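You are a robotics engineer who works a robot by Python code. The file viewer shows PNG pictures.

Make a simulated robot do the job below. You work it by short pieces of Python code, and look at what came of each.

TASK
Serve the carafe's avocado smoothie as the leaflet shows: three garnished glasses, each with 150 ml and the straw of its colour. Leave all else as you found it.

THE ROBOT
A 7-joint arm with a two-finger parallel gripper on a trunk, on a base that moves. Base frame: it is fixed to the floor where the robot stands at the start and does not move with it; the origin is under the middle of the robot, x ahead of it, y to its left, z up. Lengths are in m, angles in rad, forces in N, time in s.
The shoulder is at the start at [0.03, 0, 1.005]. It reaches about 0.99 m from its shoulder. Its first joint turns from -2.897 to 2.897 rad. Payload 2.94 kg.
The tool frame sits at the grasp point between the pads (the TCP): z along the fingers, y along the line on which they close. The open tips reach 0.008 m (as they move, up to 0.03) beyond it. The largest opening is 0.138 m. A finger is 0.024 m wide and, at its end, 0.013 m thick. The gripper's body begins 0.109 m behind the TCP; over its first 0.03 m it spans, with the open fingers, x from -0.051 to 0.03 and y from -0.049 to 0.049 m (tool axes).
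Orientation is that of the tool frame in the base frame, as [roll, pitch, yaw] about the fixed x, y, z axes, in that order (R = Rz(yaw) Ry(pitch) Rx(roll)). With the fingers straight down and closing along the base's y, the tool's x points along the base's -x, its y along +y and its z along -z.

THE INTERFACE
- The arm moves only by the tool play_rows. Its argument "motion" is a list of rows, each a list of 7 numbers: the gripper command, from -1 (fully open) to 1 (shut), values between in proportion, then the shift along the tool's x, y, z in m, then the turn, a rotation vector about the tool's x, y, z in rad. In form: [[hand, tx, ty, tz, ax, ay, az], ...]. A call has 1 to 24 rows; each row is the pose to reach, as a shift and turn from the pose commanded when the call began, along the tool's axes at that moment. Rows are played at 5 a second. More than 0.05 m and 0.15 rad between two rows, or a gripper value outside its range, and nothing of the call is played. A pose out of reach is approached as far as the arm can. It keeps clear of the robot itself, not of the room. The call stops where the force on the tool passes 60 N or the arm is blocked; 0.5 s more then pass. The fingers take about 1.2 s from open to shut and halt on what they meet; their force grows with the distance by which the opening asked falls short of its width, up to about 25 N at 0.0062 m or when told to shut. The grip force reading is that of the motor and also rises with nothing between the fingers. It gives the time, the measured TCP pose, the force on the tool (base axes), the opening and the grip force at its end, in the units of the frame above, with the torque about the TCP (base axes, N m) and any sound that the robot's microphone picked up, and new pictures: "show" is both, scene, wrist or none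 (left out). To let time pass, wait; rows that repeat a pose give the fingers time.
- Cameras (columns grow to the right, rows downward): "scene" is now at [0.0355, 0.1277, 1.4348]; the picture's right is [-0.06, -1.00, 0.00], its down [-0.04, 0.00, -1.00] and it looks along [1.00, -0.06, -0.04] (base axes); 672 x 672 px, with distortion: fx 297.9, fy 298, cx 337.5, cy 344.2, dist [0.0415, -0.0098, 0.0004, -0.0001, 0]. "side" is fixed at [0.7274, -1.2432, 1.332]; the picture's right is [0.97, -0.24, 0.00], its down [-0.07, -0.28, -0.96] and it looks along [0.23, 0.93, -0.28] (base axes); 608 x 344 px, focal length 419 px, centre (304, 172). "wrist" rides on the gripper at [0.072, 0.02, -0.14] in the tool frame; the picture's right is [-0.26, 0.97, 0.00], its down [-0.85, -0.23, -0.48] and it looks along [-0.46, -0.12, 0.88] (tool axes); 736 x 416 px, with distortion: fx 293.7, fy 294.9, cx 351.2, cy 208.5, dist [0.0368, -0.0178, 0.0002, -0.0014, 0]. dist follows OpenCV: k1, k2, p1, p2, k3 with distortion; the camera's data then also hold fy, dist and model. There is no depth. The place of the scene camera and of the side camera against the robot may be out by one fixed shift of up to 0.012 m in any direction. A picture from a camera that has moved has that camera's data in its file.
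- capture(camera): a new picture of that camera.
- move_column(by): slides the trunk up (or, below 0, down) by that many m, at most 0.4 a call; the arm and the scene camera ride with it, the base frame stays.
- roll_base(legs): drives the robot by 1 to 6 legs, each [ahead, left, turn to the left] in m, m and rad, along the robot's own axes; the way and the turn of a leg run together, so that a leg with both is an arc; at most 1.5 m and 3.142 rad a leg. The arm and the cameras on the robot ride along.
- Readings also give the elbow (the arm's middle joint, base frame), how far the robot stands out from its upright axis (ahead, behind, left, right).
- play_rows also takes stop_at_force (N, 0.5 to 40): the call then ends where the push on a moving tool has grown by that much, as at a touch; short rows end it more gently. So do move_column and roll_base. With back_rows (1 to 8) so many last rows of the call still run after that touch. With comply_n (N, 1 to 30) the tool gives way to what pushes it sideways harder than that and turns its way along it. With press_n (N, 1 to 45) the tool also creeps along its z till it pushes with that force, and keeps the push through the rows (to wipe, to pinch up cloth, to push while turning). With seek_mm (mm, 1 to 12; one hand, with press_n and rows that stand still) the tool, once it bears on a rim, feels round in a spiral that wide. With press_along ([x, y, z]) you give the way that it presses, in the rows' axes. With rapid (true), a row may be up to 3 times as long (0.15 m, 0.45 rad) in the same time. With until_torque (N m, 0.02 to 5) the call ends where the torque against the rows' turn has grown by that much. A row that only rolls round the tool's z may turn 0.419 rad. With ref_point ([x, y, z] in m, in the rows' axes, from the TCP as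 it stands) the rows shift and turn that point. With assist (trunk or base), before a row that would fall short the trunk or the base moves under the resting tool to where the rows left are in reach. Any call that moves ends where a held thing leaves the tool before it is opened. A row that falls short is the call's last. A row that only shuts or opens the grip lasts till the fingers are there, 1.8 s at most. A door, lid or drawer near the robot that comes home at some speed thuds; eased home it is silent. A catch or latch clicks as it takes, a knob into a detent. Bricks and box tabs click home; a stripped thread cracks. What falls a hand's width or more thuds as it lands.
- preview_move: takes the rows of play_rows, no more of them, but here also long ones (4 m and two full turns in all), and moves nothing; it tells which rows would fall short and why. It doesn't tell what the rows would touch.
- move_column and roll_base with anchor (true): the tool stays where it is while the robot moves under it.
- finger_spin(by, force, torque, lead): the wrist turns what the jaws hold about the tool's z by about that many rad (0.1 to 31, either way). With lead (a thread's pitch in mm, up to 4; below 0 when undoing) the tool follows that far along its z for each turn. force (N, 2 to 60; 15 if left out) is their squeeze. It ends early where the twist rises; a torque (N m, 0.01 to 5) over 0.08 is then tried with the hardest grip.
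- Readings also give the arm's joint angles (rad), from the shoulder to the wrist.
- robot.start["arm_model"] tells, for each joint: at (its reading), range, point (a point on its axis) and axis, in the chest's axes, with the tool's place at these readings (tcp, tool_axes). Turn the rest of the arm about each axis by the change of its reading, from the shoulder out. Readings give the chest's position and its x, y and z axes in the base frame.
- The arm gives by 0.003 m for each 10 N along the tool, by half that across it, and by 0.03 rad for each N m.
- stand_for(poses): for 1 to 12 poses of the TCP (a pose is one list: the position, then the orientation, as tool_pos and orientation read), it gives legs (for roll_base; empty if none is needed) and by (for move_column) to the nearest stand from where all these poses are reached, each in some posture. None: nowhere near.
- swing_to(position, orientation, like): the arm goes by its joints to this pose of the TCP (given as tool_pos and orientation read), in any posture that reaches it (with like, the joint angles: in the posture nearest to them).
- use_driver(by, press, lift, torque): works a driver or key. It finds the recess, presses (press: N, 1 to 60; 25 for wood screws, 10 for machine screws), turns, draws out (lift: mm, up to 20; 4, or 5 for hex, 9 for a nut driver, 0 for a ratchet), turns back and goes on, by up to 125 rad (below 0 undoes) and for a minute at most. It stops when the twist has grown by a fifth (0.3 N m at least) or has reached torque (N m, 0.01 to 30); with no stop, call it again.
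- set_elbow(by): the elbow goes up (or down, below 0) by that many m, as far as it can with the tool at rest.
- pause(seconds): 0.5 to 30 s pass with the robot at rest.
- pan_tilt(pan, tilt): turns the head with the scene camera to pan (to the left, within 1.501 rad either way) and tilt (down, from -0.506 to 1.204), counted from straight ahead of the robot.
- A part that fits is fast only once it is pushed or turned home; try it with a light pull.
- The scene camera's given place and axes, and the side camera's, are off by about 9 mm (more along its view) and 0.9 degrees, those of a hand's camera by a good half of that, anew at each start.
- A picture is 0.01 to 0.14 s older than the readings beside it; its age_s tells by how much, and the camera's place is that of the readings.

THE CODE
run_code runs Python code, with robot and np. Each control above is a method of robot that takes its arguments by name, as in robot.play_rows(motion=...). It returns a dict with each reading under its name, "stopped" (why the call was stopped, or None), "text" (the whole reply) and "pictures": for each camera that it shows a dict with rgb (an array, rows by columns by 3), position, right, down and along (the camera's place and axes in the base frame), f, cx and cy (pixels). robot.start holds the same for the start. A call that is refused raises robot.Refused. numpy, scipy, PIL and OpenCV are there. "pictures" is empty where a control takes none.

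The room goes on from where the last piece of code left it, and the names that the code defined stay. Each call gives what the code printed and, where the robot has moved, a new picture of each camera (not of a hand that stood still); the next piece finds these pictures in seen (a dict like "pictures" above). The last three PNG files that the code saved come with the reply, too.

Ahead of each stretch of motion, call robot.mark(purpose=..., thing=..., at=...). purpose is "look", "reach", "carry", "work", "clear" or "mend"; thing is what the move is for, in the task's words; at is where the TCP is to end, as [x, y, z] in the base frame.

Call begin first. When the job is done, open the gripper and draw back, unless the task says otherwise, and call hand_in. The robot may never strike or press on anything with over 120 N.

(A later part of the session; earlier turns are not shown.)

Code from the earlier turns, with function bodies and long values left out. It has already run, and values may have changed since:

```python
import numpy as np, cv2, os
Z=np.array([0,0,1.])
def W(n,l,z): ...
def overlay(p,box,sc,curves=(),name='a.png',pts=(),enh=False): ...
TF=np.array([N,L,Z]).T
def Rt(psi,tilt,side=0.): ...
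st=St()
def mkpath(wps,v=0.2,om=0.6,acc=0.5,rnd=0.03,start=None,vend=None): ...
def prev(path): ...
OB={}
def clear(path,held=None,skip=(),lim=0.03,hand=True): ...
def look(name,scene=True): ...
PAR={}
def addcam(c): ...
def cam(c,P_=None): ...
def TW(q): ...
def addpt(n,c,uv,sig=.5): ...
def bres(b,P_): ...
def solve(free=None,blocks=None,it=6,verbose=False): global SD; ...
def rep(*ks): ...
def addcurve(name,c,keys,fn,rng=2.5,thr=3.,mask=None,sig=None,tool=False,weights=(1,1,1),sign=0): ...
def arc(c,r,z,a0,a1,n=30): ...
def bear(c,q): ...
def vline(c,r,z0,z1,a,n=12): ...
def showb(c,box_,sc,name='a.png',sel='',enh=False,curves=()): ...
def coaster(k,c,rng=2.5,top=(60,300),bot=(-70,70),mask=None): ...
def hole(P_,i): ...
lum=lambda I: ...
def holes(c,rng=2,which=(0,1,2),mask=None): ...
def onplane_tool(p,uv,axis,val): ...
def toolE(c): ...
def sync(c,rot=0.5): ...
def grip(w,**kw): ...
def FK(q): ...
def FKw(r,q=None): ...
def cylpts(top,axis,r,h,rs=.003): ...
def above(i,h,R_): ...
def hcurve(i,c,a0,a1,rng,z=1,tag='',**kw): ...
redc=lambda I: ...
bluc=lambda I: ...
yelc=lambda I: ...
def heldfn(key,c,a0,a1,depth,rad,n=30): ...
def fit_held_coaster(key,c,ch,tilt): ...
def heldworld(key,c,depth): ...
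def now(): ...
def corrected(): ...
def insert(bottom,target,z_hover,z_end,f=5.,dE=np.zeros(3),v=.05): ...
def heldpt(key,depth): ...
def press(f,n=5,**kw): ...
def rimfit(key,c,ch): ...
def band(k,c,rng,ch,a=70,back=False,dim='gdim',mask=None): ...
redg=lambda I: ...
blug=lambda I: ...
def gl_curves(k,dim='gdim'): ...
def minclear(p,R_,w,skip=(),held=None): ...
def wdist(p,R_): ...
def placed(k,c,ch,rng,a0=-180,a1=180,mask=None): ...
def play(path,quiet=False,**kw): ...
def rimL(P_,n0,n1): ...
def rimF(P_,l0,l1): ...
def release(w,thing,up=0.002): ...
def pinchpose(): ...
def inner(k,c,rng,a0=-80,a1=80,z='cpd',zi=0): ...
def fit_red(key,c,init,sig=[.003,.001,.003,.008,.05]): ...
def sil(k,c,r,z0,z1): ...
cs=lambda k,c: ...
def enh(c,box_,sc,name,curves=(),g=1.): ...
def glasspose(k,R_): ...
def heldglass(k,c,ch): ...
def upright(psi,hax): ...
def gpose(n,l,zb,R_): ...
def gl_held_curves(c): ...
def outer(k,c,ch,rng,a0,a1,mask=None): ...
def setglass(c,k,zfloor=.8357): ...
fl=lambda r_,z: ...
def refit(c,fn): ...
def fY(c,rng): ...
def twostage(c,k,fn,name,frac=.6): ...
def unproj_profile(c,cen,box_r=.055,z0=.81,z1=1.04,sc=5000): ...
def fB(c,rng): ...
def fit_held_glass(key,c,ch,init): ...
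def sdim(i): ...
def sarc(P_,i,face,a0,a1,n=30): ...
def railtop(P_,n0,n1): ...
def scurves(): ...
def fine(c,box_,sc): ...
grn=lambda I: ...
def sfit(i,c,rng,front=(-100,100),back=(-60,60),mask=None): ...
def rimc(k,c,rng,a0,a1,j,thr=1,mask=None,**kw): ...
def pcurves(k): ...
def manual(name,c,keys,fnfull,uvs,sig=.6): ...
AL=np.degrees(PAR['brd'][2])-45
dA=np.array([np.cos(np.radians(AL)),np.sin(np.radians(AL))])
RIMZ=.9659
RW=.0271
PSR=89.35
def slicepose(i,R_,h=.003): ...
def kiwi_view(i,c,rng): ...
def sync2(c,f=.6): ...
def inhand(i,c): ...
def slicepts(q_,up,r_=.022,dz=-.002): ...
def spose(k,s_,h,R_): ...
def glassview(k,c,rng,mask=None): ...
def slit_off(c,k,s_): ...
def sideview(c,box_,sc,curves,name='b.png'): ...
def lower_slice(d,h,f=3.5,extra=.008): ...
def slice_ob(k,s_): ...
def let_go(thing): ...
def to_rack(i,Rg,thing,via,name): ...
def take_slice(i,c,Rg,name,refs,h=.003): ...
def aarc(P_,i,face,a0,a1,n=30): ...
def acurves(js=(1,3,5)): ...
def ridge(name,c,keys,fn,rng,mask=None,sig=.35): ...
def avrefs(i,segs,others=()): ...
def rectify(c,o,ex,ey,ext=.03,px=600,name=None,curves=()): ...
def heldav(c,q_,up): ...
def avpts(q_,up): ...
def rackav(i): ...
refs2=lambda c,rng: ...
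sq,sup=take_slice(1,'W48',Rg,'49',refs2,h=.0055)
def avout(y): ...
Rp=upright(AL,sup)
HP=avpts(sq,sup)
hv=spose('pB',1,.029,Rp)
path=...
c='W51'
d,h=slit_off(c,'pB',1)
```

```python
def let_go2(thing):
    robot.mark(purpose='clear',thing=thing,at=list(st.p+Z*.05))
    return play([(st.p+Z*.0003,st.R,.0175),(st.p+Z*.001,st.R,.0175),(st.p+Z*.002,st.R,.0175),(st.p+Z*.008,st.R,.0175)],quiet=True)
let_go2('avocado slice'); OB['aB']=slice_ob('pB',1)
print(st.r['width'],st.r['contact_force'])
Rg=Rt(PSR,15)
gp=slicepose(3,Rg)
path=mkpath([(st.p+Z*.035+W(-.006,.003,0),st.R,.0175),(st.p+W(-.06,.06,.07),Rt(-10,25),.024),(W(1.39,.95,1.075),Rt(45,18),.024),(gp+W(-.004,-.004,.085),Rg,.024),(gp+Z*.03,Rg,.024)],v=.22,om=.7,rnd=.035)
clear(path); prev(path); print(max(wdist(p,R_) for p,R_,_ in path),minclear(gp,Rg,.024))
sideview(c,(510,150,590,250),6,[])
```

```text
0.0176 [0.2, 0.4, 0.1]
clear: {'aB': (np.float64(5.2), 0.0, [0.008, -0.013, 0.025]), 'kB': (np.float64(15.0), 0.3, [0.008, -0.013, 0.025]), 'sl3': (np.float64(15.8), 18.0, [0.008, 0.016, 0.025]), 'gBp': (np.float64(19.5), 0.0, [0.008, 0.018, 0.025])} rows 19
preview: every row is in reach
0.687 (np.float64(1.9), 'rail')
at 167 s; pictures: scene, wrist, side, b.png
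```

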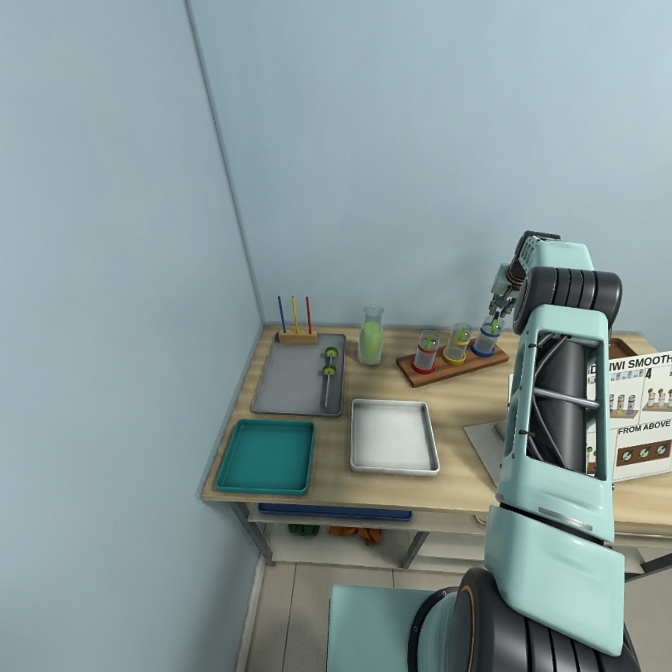

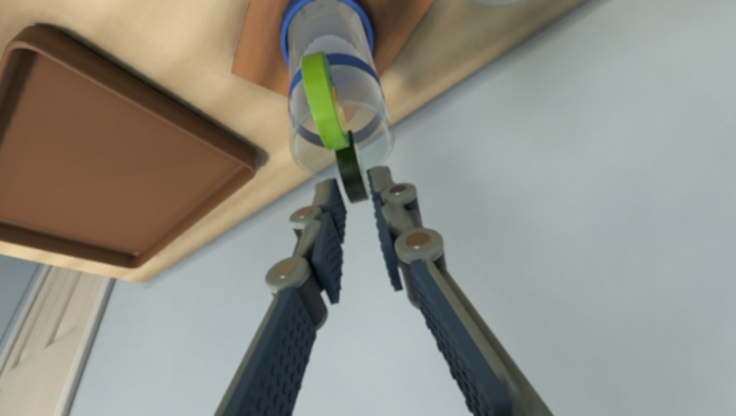

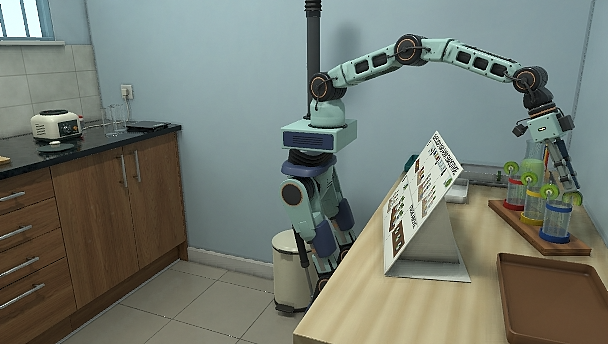

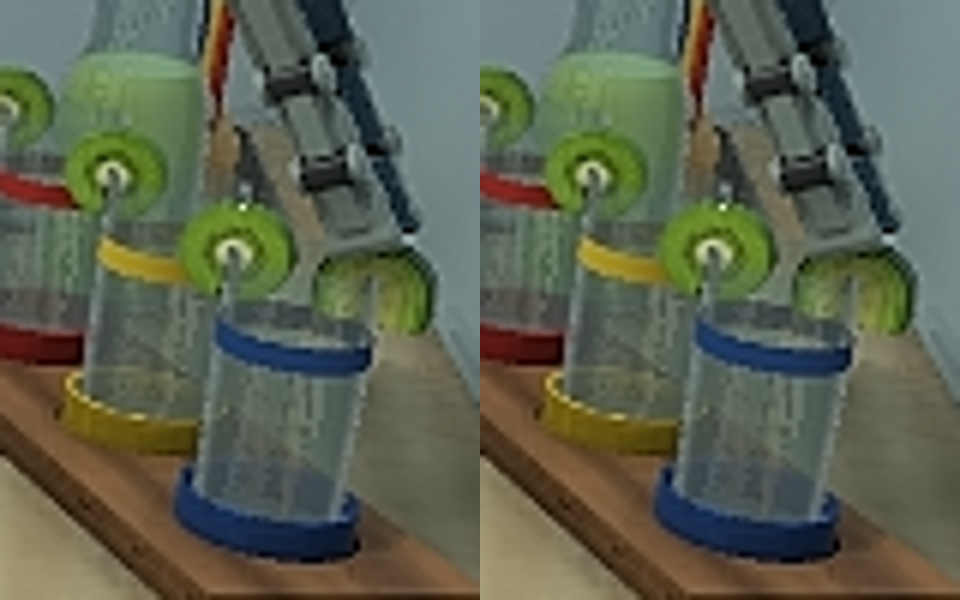

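```python
robot.mark(purpose='reach',thing='avocado slice',at=list(slicepose(3,Rg,.005)))
r=play(path); w_,s_=look('52'); c='W52'; addcam(c)
PAR['av'][2]=.012
refs3=lambda c,rng:[ridge('rl%s%d'%(c,a*1000),c,['rail'],lambda P_,a=a,b=b:railtop(P_,a,b),rng+1) for a,b in[(1.28,1.33),(1.335,1.38),(1.43,1.46)]]
for rng in(2.5,1.5): refs3(c,rng); solve(['E_'+c])
print(PAR['E_'+c]*1000)
showb(c,(150,40,560,260),2.5,'a.png',curves=rackav(3)+rackav(5))
overlay(cam(c),(280,70,420,210),6,rackav(3),'b.png')
```

```text
t 171.1 | tcp [1.4042 1.1114 0.9176] | F [-0.1, 0.2, -1.1] | M [-0.02, -0.03, 0.01] | w 0.0234 0.2 | q [0.042, 1.058, 0.468, 1.183, -0.188, 0.901, -1.257] | elbow [1.1202 0.9112 1.3412] []
camtool-cmd mm [-2.5 -0.7  1.5] [-0.   -0.09  0.23]
[-0.14177379 -0.55743833 -0.0903143   0.59240713 -0.51057663  2.193231  ]
at 171 s; pictures: scene, wrist, side, a.png, b.png
```

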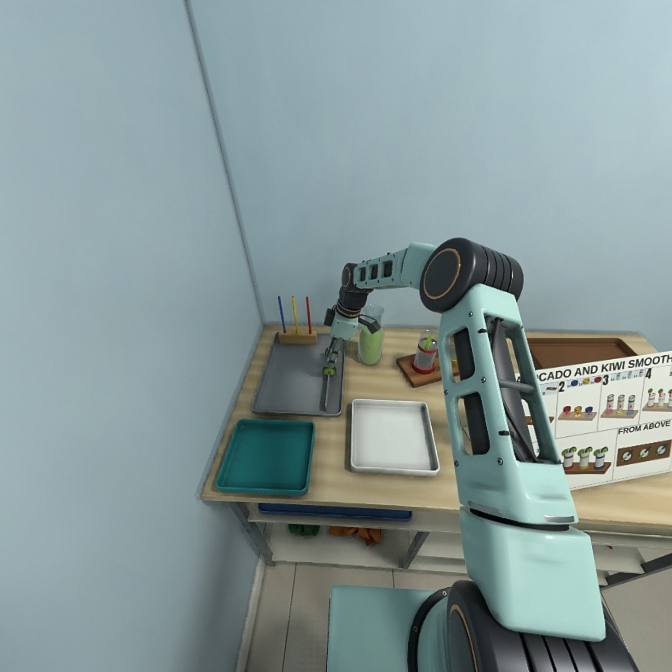

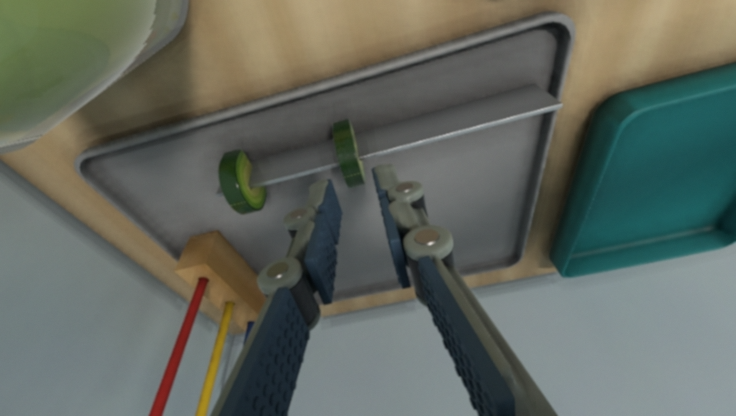

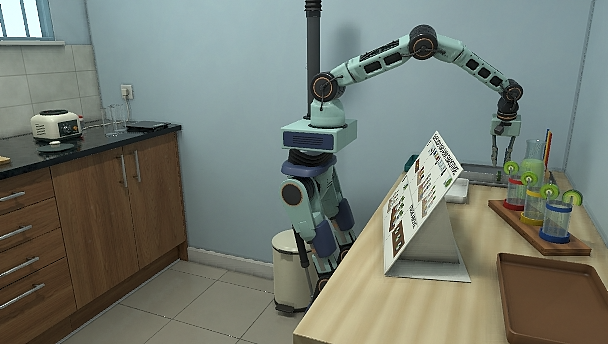

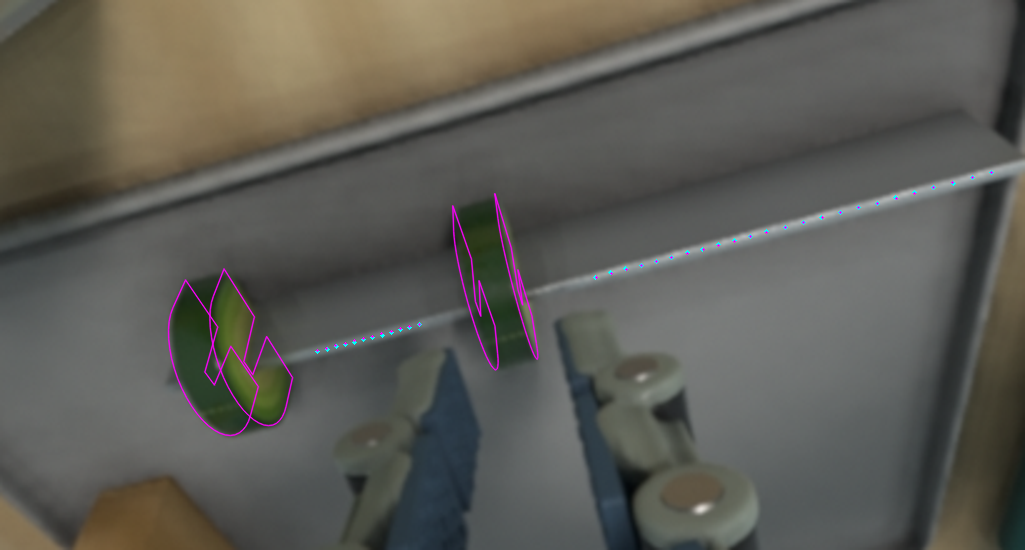

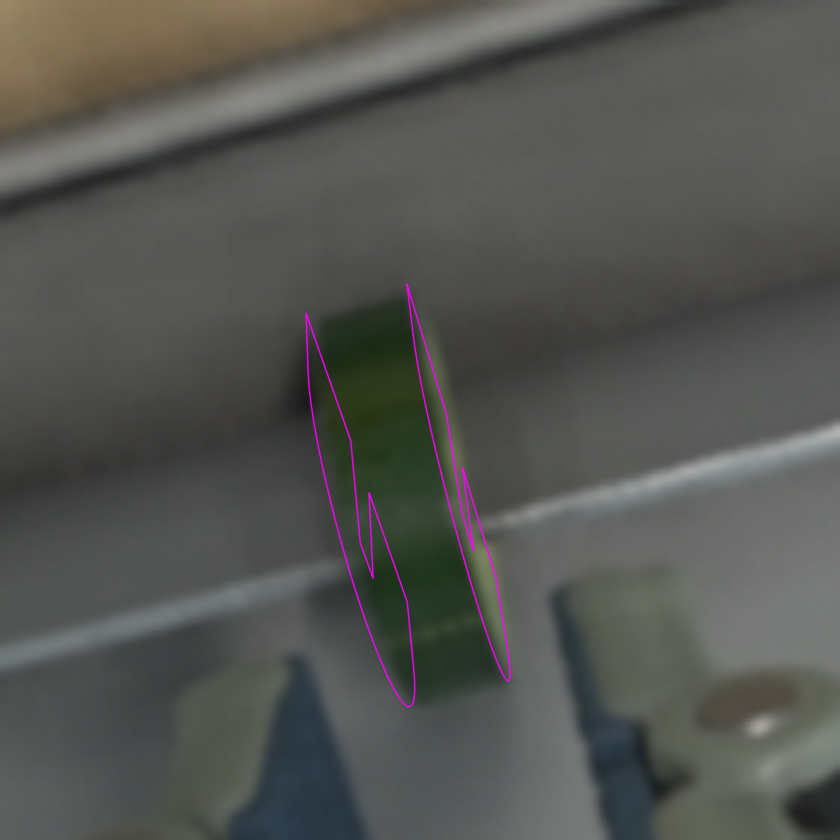

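```python
def take_av(i,c,Rg,name,refs,h):
    sync2(c); gp=slicepose(i,Rg,h)
    r=play(mkpath([(gp,Rg,st.w)],v=.06,acc=.3),quiet=True)
    t_,R_=now(); print('err',((t_-gp)@TF*1000).round(1),r['contact_force'])
    r=play([(st.p,st.R,.014),(st.p,st.R,.008),(st.p,st.R,.008)]); assert .010<r['width']<.014
    w_,_=look(name,False); c='W'+name; addcam(c)
    for rng in(2.5,1.5):
        refs(c,rng); solve(['E_'+c])
    return inhand(i,c)
refs3b=lambda c,rng:[ridge('rl%s%d'%(c,a*1000),c,['rail'],lambda P_,a=a,b=b:railtop(P_,a,b),rng+1) for a,b in[(1.28,1.33),(1.335,1.372),(1.44,1.462)]]
sq,sup=take_av(3,'W52',Rg,'53',refs3b,.0045)
c='W53'; print(PAR['E_'+c]*1000)
showb(c,(150,60,560,280),2.5,'a.png',curves=heldav(c,sq,sup)+rackav(5))
Rp=upright(AL,sup); hv=spose('pY',1,.029,Rp); HP=avpts(sq,sup)
path=mkpath([(st.p+Z*.045,st.R,st.w),(st.p+W(-.02,-.02,.12),st.R,st.w),(W(1.39,.95,1.07),upright(40,sup),st.w),(hv+W(-.025,.03,.05),Rp,st.w),(hv+W(-.001,.002,.028),Rp,st.w),(hv,Rp,st.w)],v=.22,om=.7,rnd=.03)
clear(path,HP,skip=('sl3',)); prev(path); print(max(wdist(p,R_) for p,R_,_ in path))
```

```text
sync mm [-1.5 -0.8  1.1]
err [1.  0.4 0.9] [0.2, -0.1, -0.7]
t 173.3 | tcp [1.4071 1.1126 0.8891] | F [-0.7, -1.0, 1.2] | M [-0.03, 0.0, 0.02] | w 0.0123 14.8 | q [0.03, 1.114, 0.457, 1.164, -0.197, 0.864, -1.262] | elbow [1.1244 0.9155 1.3209] ['mean force: [-0.05, 0.05, -0.19]']
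camtool-cmd mm [1.2 0.5 0.6] [ 0.11 -0.12  0.18]
slit end in tool [0.0012 0.     0.033 ] tilt 15.09
[-0.14453765 -0.5936474  -0.04335859  0.65073732 -0.35240618  2.58742645]
clear: {'rail': (np.float64(1.4), 0.0, [-0.003, 0.0, 0.052]), 'gYp': (np.float64(7.0), 20.0, [0.021, 0.0, 0.045]), 'kY': (np.float64(10.0), 19.3, [0.021, 0.0, 0.045]), 'table': (np.float64(26.8), 0.0, [-0.01, 0.0, 0.054])} rows 21
preview: every row is in reach
0.686
at 173 s; pictures: scene, wrist, side, a.png
```

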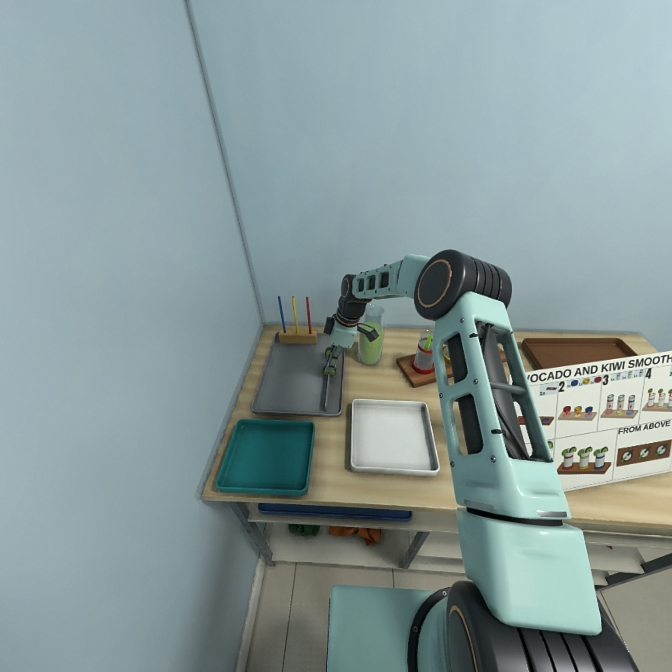

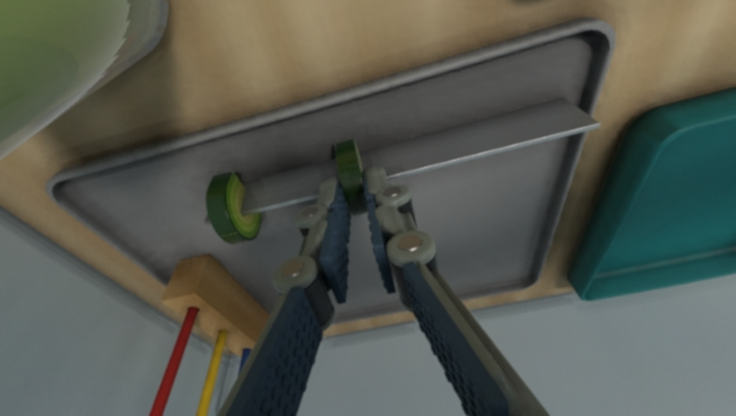

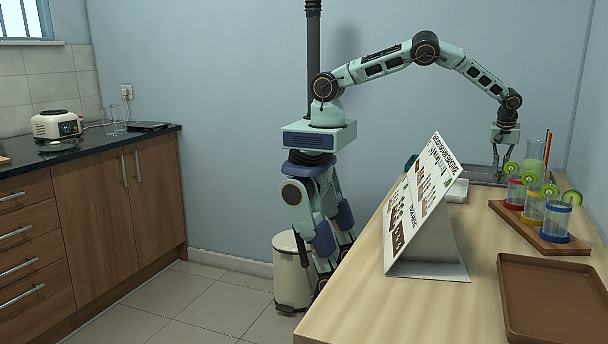

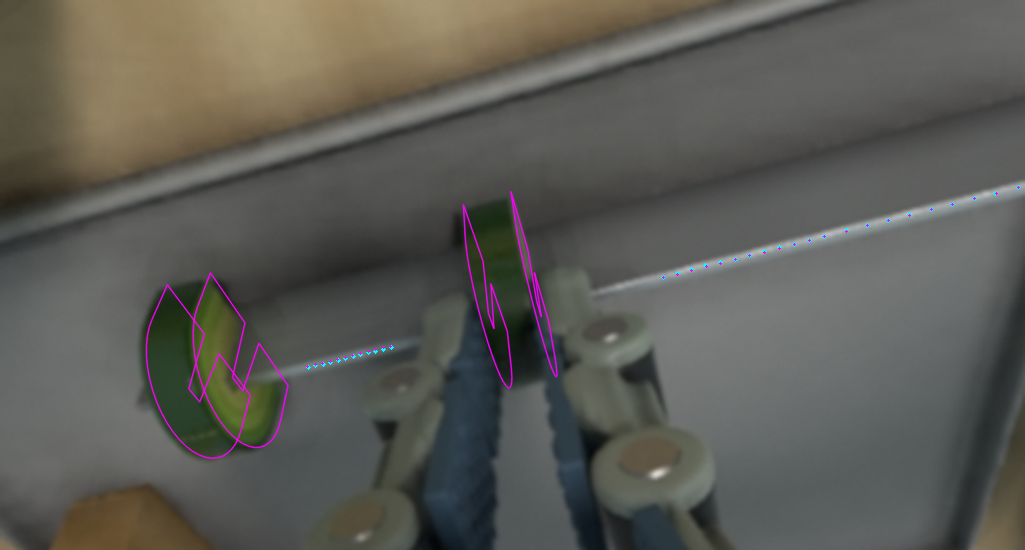

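```python
robot.mark(purpose='carry',thing='avocado slice',at=list(spose('pY',1,0,Rp)))
r=play(path); del OB['sl3']
w_,s_=look('54'); c='W54'; addcam(c)
for rng in(3,1.5): glassview('pY',c,rng); solve(['E_'+c])
print(PAR['E_'+c]*1000); d,h=slit_off(c,'pY',1)
showb(c,(250,0,470,220),4,'a.png',curves=heldav(c,sq,sup)+pcurves('pY'))
sideview(c,(500,140,580,240),6,heldav(c,sq,sup)+pcurves('pY'))
```

```text
t 178.0 | tcp [1.5096 0.7141 1.0274] | F [-0.4, 0.7, 0.1] | M [0.02, 0.0, -0.02] | w 0.0121 14.9 | q [0.22, 1.04, -0.086, 0.787, 0.038, 1.054, 0.14] | elbow [1.1122 0.8357 1.3439] []
camtool-cmd mm [ 0.1  2.5 -0.2] [ 0.03 -0.14 -0.02]
[-1.34721755  0.59378337 -0.42274958 -0.14852411 -0.8281271  -0.20516366]
slit end [1.5165 0.7091 0.9953] needed: radial(along dA) 1.1, tangential -0.8 mm; height 29.4; lean deg [-0.1  0. ]
at 178 s; pictures: scene, wrist, side, a.png, b.png
```

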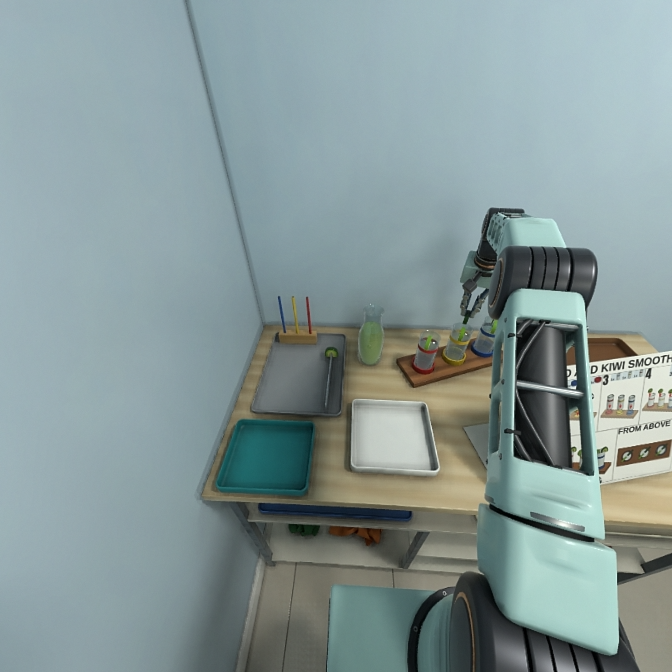

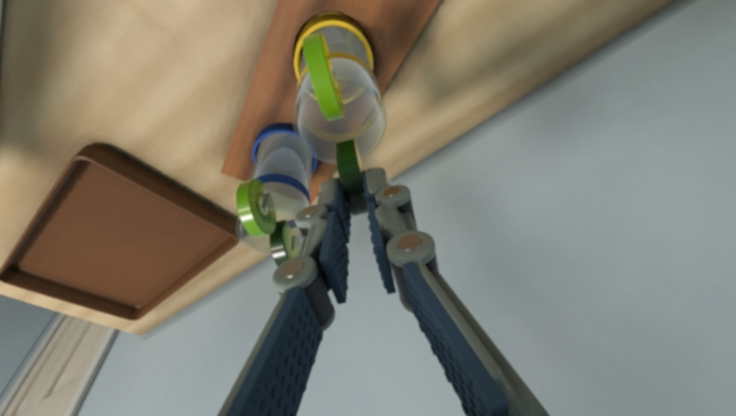

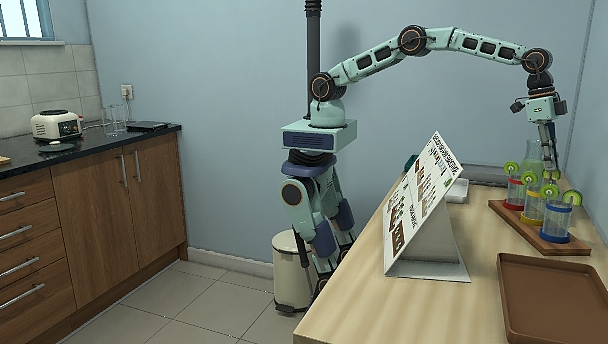

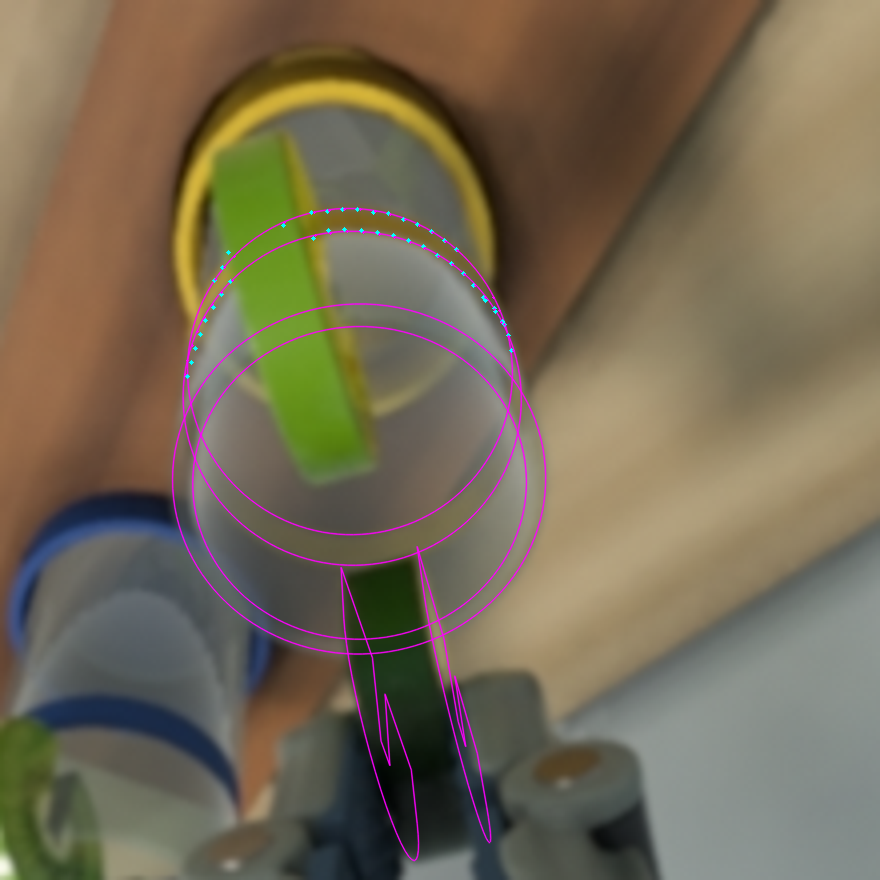

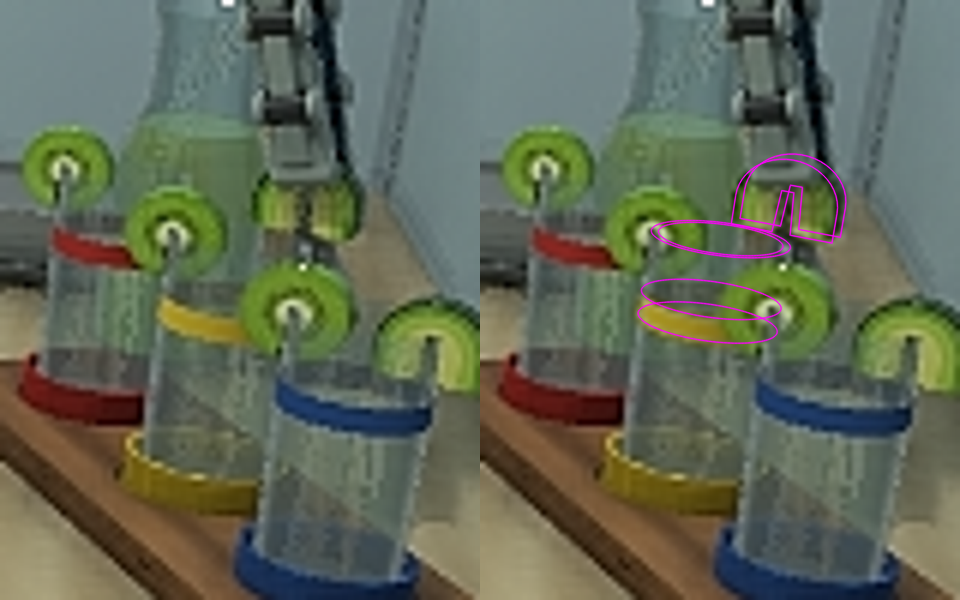

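```python
r=lower_slice(d*.1,h)
w_,s_=look('55',False); c='W55'; addcam(c)
for rng in(3,1.5): glassview('pY',c,rng); solve(['E_'+c])
print(PAR['E_'+c]*1000); d,h=slit_off(c,'pY',1)
showb(c,(250,20,470,240),4,'a.png',curves=heldav(c,sq,sup)+pcurves('pY'))
sideview(c,(500,140,580,240),6,heldav(c,sq,sup)+pcurves('pY'))
```

```text
!! stopped in row 10: the force on the tool changed by as much as was asked; the commanded pose now lies on the row's line, as far along as the tool got
t 180.6 | tcp [1.5119 0.7108 0.9965] | F [0.1, 0.5, 0.8] | M [-0.01, 0.03, -0.03] | w 0.0121 14.5 | q [0.223, 1.079, -0.084, 0.805, 0.04, 1.0, 0.138] | elbow [1.1152 0.8318 1.3316] []
slit end [1.5188 0.7079 0.9645] over rim mm -1.4
camtool-cmd mm [0. 0. 0.] [ 0.06 -0.03  0.04]
[-0.93672632  0.28808457 -0.80311345  0.0696221  -0.4420073  -0.0209734 ]
slit end [1.5178 0.7072 0.9652] needed: radial(along dA) -0.9, tangential 0.4 mm; height -0.7; lean deg [-0. -0.]
at 181 s; pictures: scene, wrist, side, a.png, b.png
```

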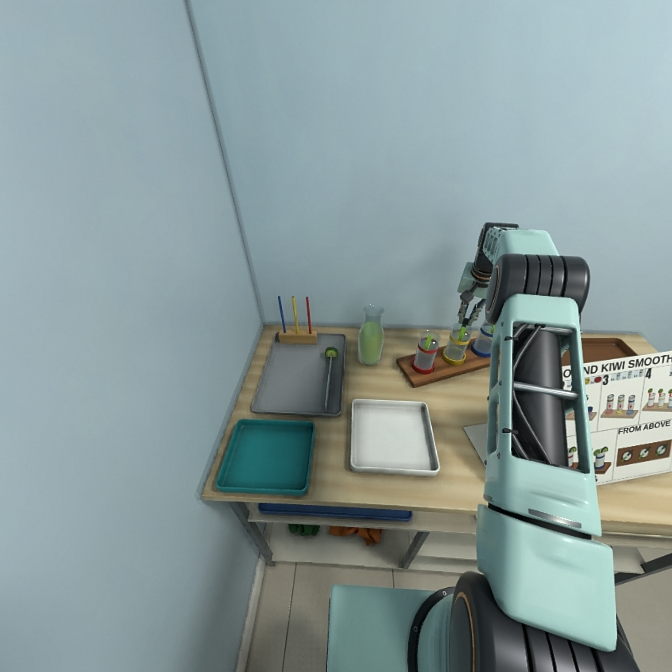

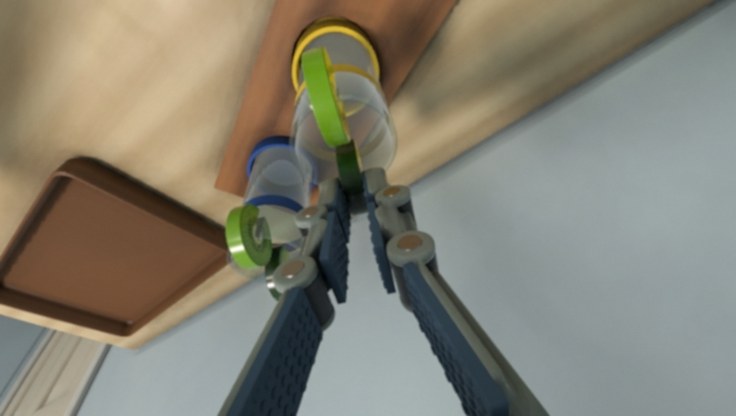

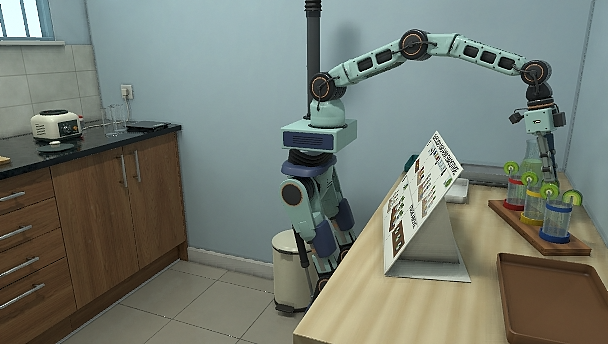

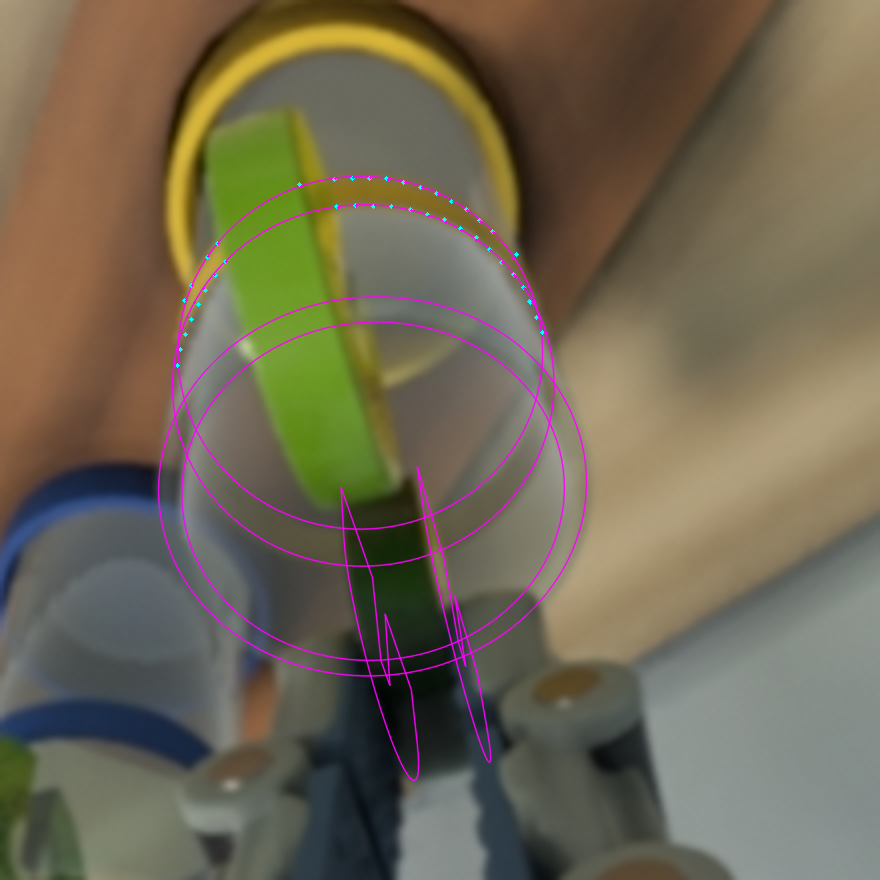

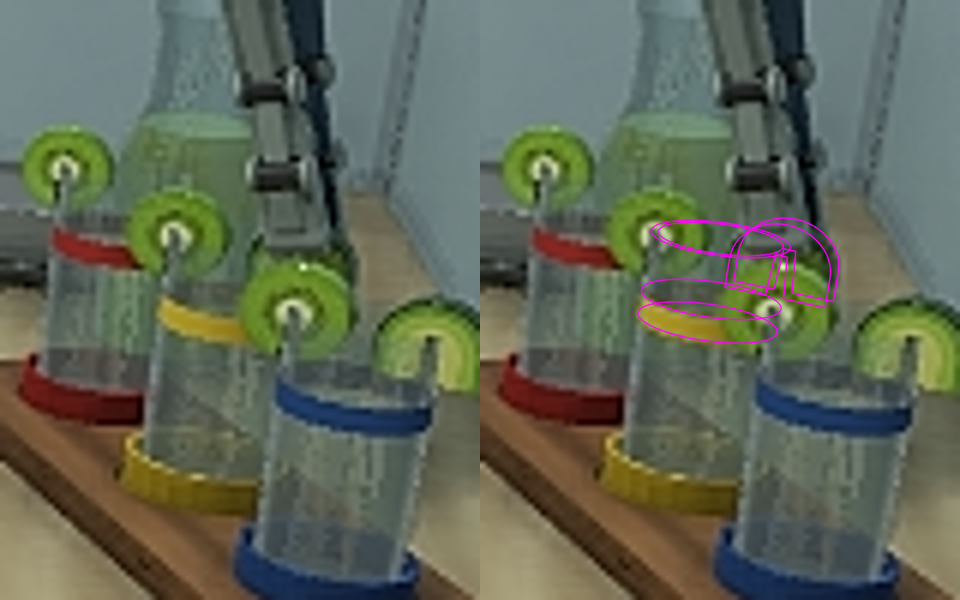

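```python
let_go2('avocado slice'); OB['aY']=slice_ob('pY',1)
print(st.r['width'],st.r['contact_force'])
for psi,tl,sd in[(PSR,5,6),(PSR,3,7),(PSR,3,9),(PSR-180,3,-8),(PSR-180,3,-10),(PSR-180,3,8),(PSR-180,3,10),(PSR-180,2,-11)]:
    R_=Rt(psi,tl,sd); gp=slicepose(5,R_,.004)
    print(psi,tl,sd,wdist(gp,R_),wdist(gp+Z*.05,R_),minclear(gp,R_,.024,skip=('sl5','rail','table')))
for tl in(2,3,4):
    R_=Rt(AL,tl); p=W(*(PAR['pR']+RW*dA),RIMZ)-R_[:,2]*.033; print(tl,wdist(p,R_),wdist(p+Z*.06,R_))
sideview(c,(500,140,580,240),6,[])
```

```text
0.0175 [0.6, -1.4, 0.1]
89.35 5 6 0.693 0.692 (np.float64(15.7), 'carN')
89.35 3 7 0.691 0.69 (np.float64(22.2), 'carN')
89.35 3 9 0.681 0.68 (np.float64(26.6), 'carN')
-90.65 3 -8 0.696 0.695 (np.float64(54.4), 'carN')
-90.65 3 -10 0.686 0.685 (np.float64(55.5), 'carN')
-90.65 3 8 0.775 0.774 (np.float64(17.1), 'sR')
-90.65 3 10 0.785 0.784 (np.float64(11.2), 'sR')
-90.65 2 -11 0.68 0.679 (np.float64(53.4), 'carN')
2 0.688 0.697
3 0.683 0.692
4 0.678 0.687
at 182 s; pictures: scene, wrist, side, b.png
```

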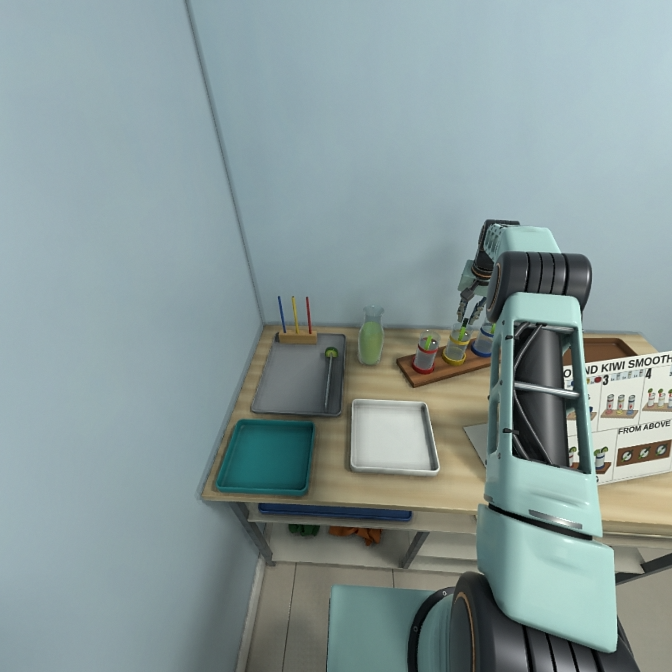

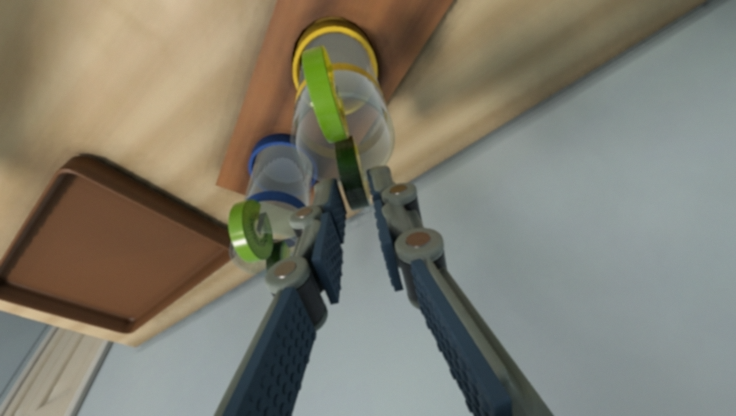

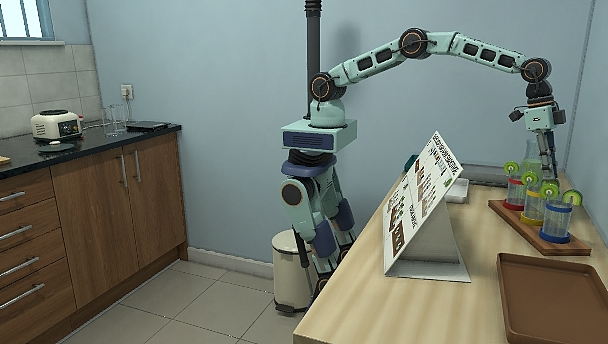

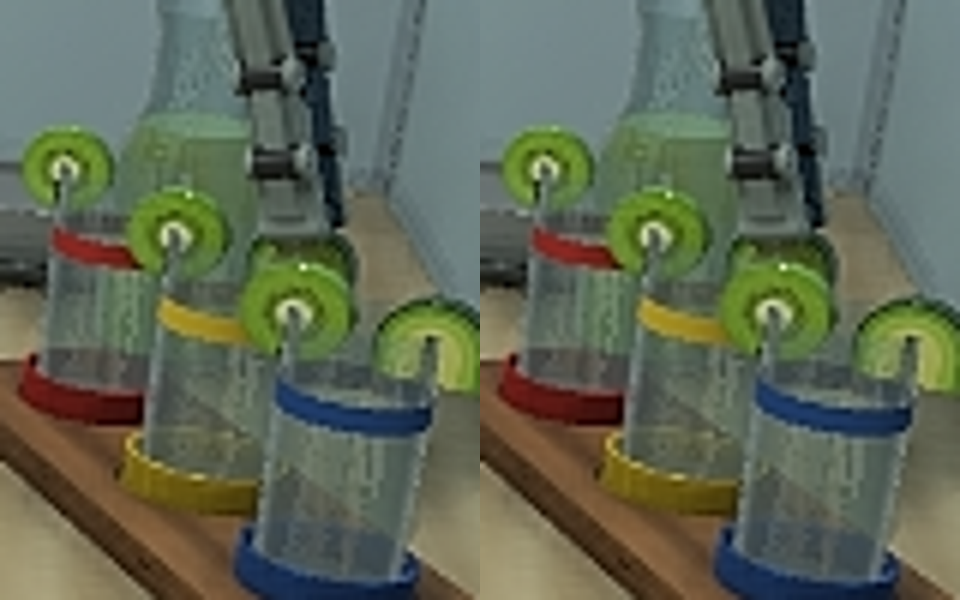

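```python
Rg=Rt(PSR,3,7); gp=slicepose(5,Rg,.003)
path=mkpath([(st.p+Z*.035+W(-.006,.003,0),st.R,.0175),(st.p+W(-.05,.06,.07),Rt(-10,15),.025),(W(1.40,.97,1.08),Rt(45,8,3),.025),(W(1.43,1.10,1.03),Rt(85,3,7),.025),(gp+W(-.006,0,.075),Rg,.025),(gp+Z*.03,Rg,.025)],v=.22,om=.7,rnd=.035)
clear(path,lim=.04); prev(path); print(max(wdist(p,R_) for p,R_,_ in path))
```

```text
clear: {'aY': (np.float64(6.8), 0.0, [0.008, -0.013, 0.025]), 'sl5': (np.float64(17.0), 19.0, [0.008, 0.016, 0.026]), 'kY': (np.float64(18.8), 0.3, [0.008, -0.013, 0.025]), 'gYp': (np.float64(21.9), 0.0, [0.008, 0.018, 0.025]), 'rail': (np.float64(29.3), 19.0, [0.0, 0.022, 0.026]), 'carN': (np.float64(37.6), 11.7, [-0.008, -0.022, 0.026])} rows 20
preview: every row is in reach
0.69
at 182 s; pictures: scene, wrist, side
```

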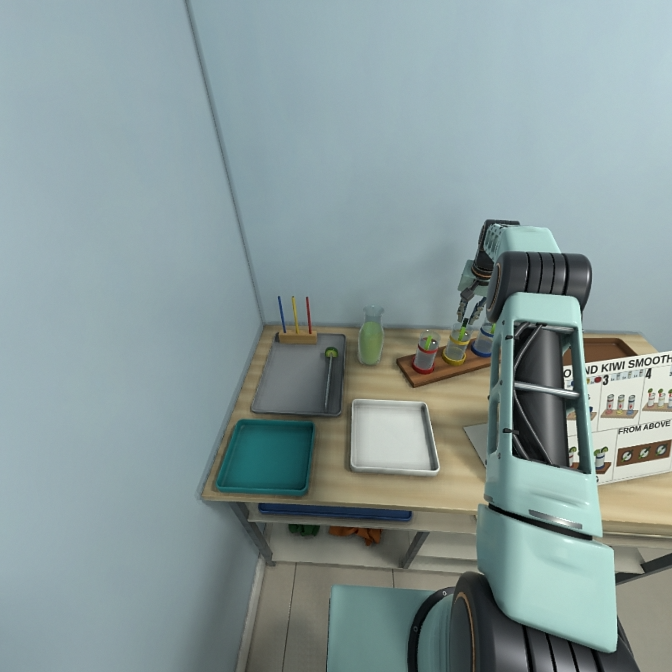

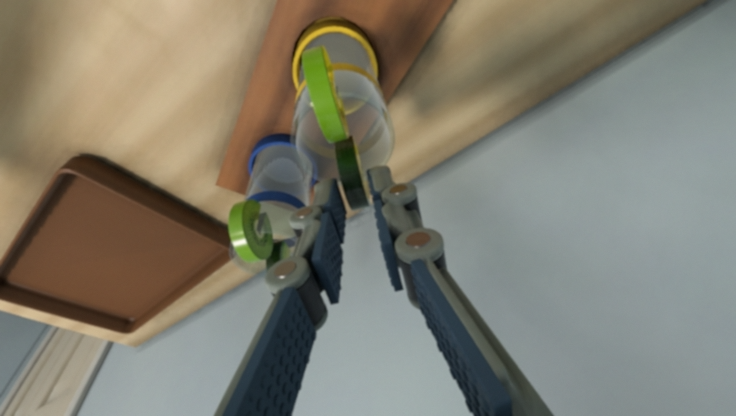

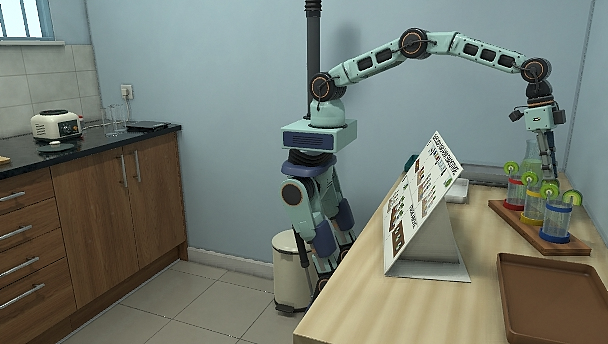

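```python
robot.mark(purpose='reach',thing='avocado slice',at=list(slicepose(5,Rg,.004)))
r=play(path); w_,s_=look('56'); c='W56'; addcam(c)
refs5=lambda c,rng:[ridge('rl%s%d'%(c,a*1000),c,['rail'],lambda P_,a=a,b=b:railtop(P_,a,b),rng+1) for a,b in[(1.35,1.40),(1.405,1.45)]]
for rng in(2.5,1.5): refs5(c,rng); solve(['E_'+c])
print(PAR['E_'+c]*1000)
showb(c,(200,20,610,240),2.5,'a.png',curves=rackav(5))
overlay(cam(c),(280,70,420,210),6,rackav(5),'b.png')
```

```text
t 186.6 | tcp [1.4832 1.1174 0.9156] | F [-0.3, 0.2, 0.7] | M [0.0, 0.02, 0.02] | w 0.0247 0.0 | q [-0.171, 1.234, 0.33, 0.737, -0.337, 1.073, -1.143] | elbow [1.1355 0.9776 1.2836] []
camtool-cmd mm [ 0.  -0.  -1.2] [ 0.03 -0.08 -0.02]
[ 0.07394908  0.35358931  0.04693874 -0.07286484 -0.10144651  0.87010881]
at 187 s; pictures: scene, wrist, side, a.png, b.png
```

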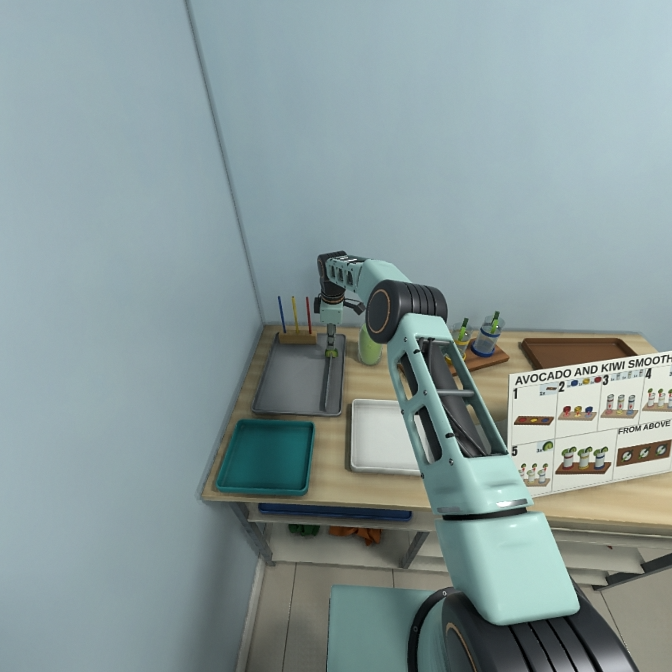

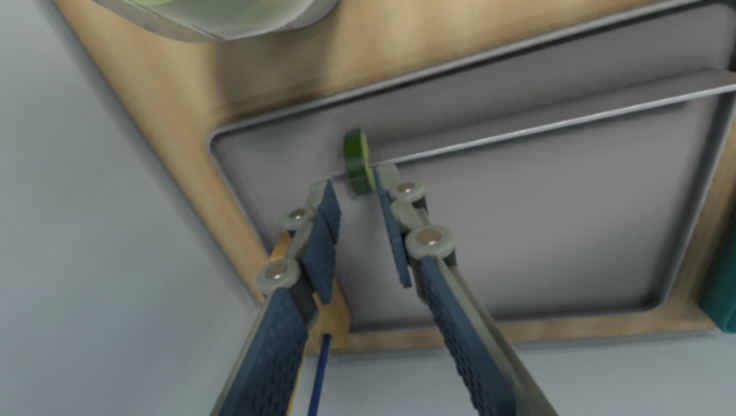

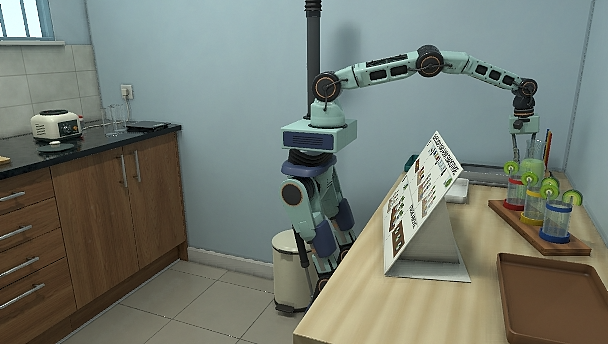

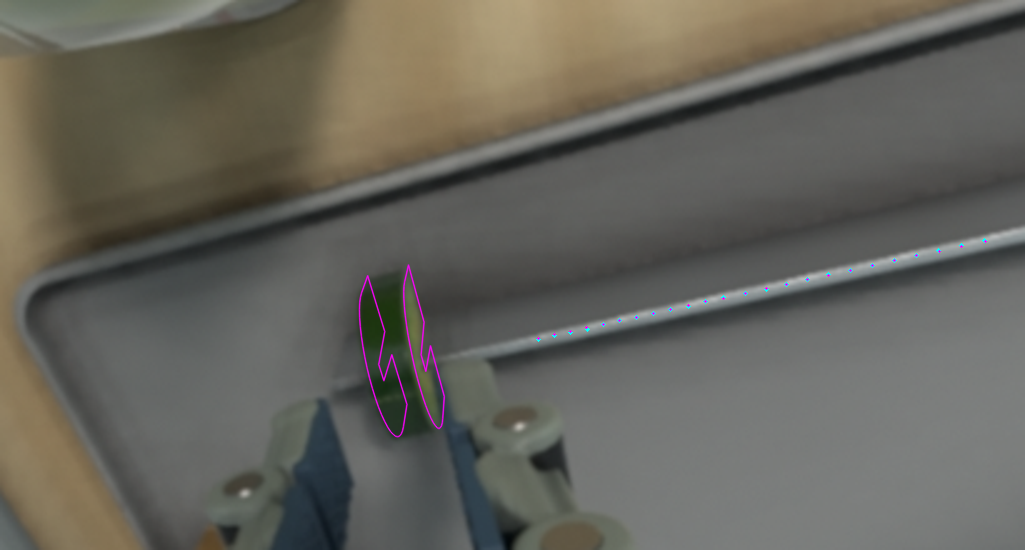

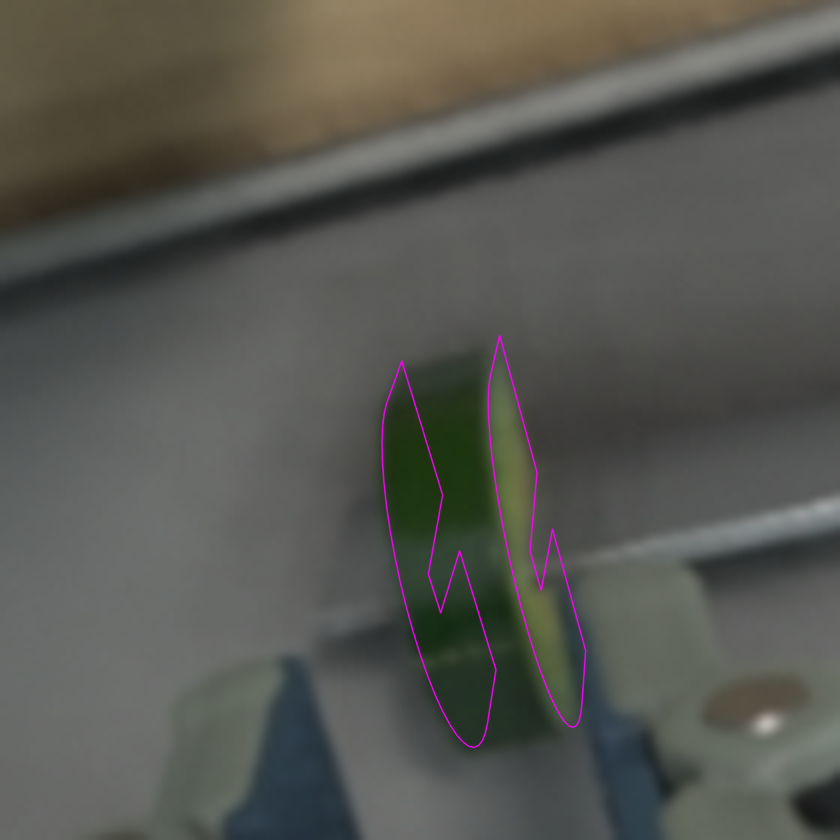

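```python
print(minclear(slicepose(5,Rg,.005),Rg,.025))
sq,sup=take_av(5,'W56',Rg,'57',refs5,.005)
c='W57'; print(PAR['E_'+c]*1000)
showb(c,(200,60,610,280),2.5,'a.png',curves=heldav(c,sq,sup))
Rp=upright(AL,sup); hv=spose('pR',1,.029,Rp); HP=avpts(sq,sup)
path=mkpath([(st.p+Z*.045+W(-.003,0,0),st.R,st.w),(st.p+W(-.045,-.01,.13),st.R,st.w),(W(1.40,.97,1.075),upright(40,sup),st.w),(hv+W(-.025,.03,.05),Rp,st.w),(hv+W(-.001,.002,.028),Rp,st.w),(hv,Rp,st.w)],v=.22,om=.7,rnd=.03)
clear(path,HP,skip=('sl5',),lim=.04); prev(path); print(max(wdist(p,R_) for p,R_,_ in path))
```

```text
(np.float64(1.3), 'rail')
sync mm [ 0.   0.2 -1. ]
err [ 0.9 -0.7  1.6] [0.9, 0.0, 0.3]
t 188.8 | tcp [1.4825 1.1173 0.8919] | F [-1.2, -1.3, 0.9] | M [-0.01, -0.01, 0.0] | w 0.012 15.0 | q [-0.175, 1.281, 0.325, 0.716, -0.337, 1.054, -1.147] | elbow [1.138  0.9826 1.2619] ['mean force: [0.11, -0.03, 0.36]']
camtool-cmd mm [-0.2 -0.9  1.4] [ 0.   0.4 -0.2]
slit end in tool [-0.0001  0.      0.0351] tilt 3.03
[ 0.08126375  0.40399933  0.02850909 -0.15707397 -0.00211763  0.47187005]
clear: {'rail': (np.float64(1.0), 0.0, [-0.008, 0.0, 0.053]), 'gRp': (np.float64(7.0), 20.0, [0.017, 0.0, 0.051]), 'kR': (np.float64(9.9), 19.3, [0.017, 0.0, 0.051]), 'table': (np.float64(26.0), 0.0, [-0.015, 0.0, 0.053]), 'carN': (np.float64(29.7), 0.0, [0.075, 0.02, -0.152])} rows 21
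preview: every row is in reach
0.689
at 189 s; pictures: scene, wrist, side, a.png
```

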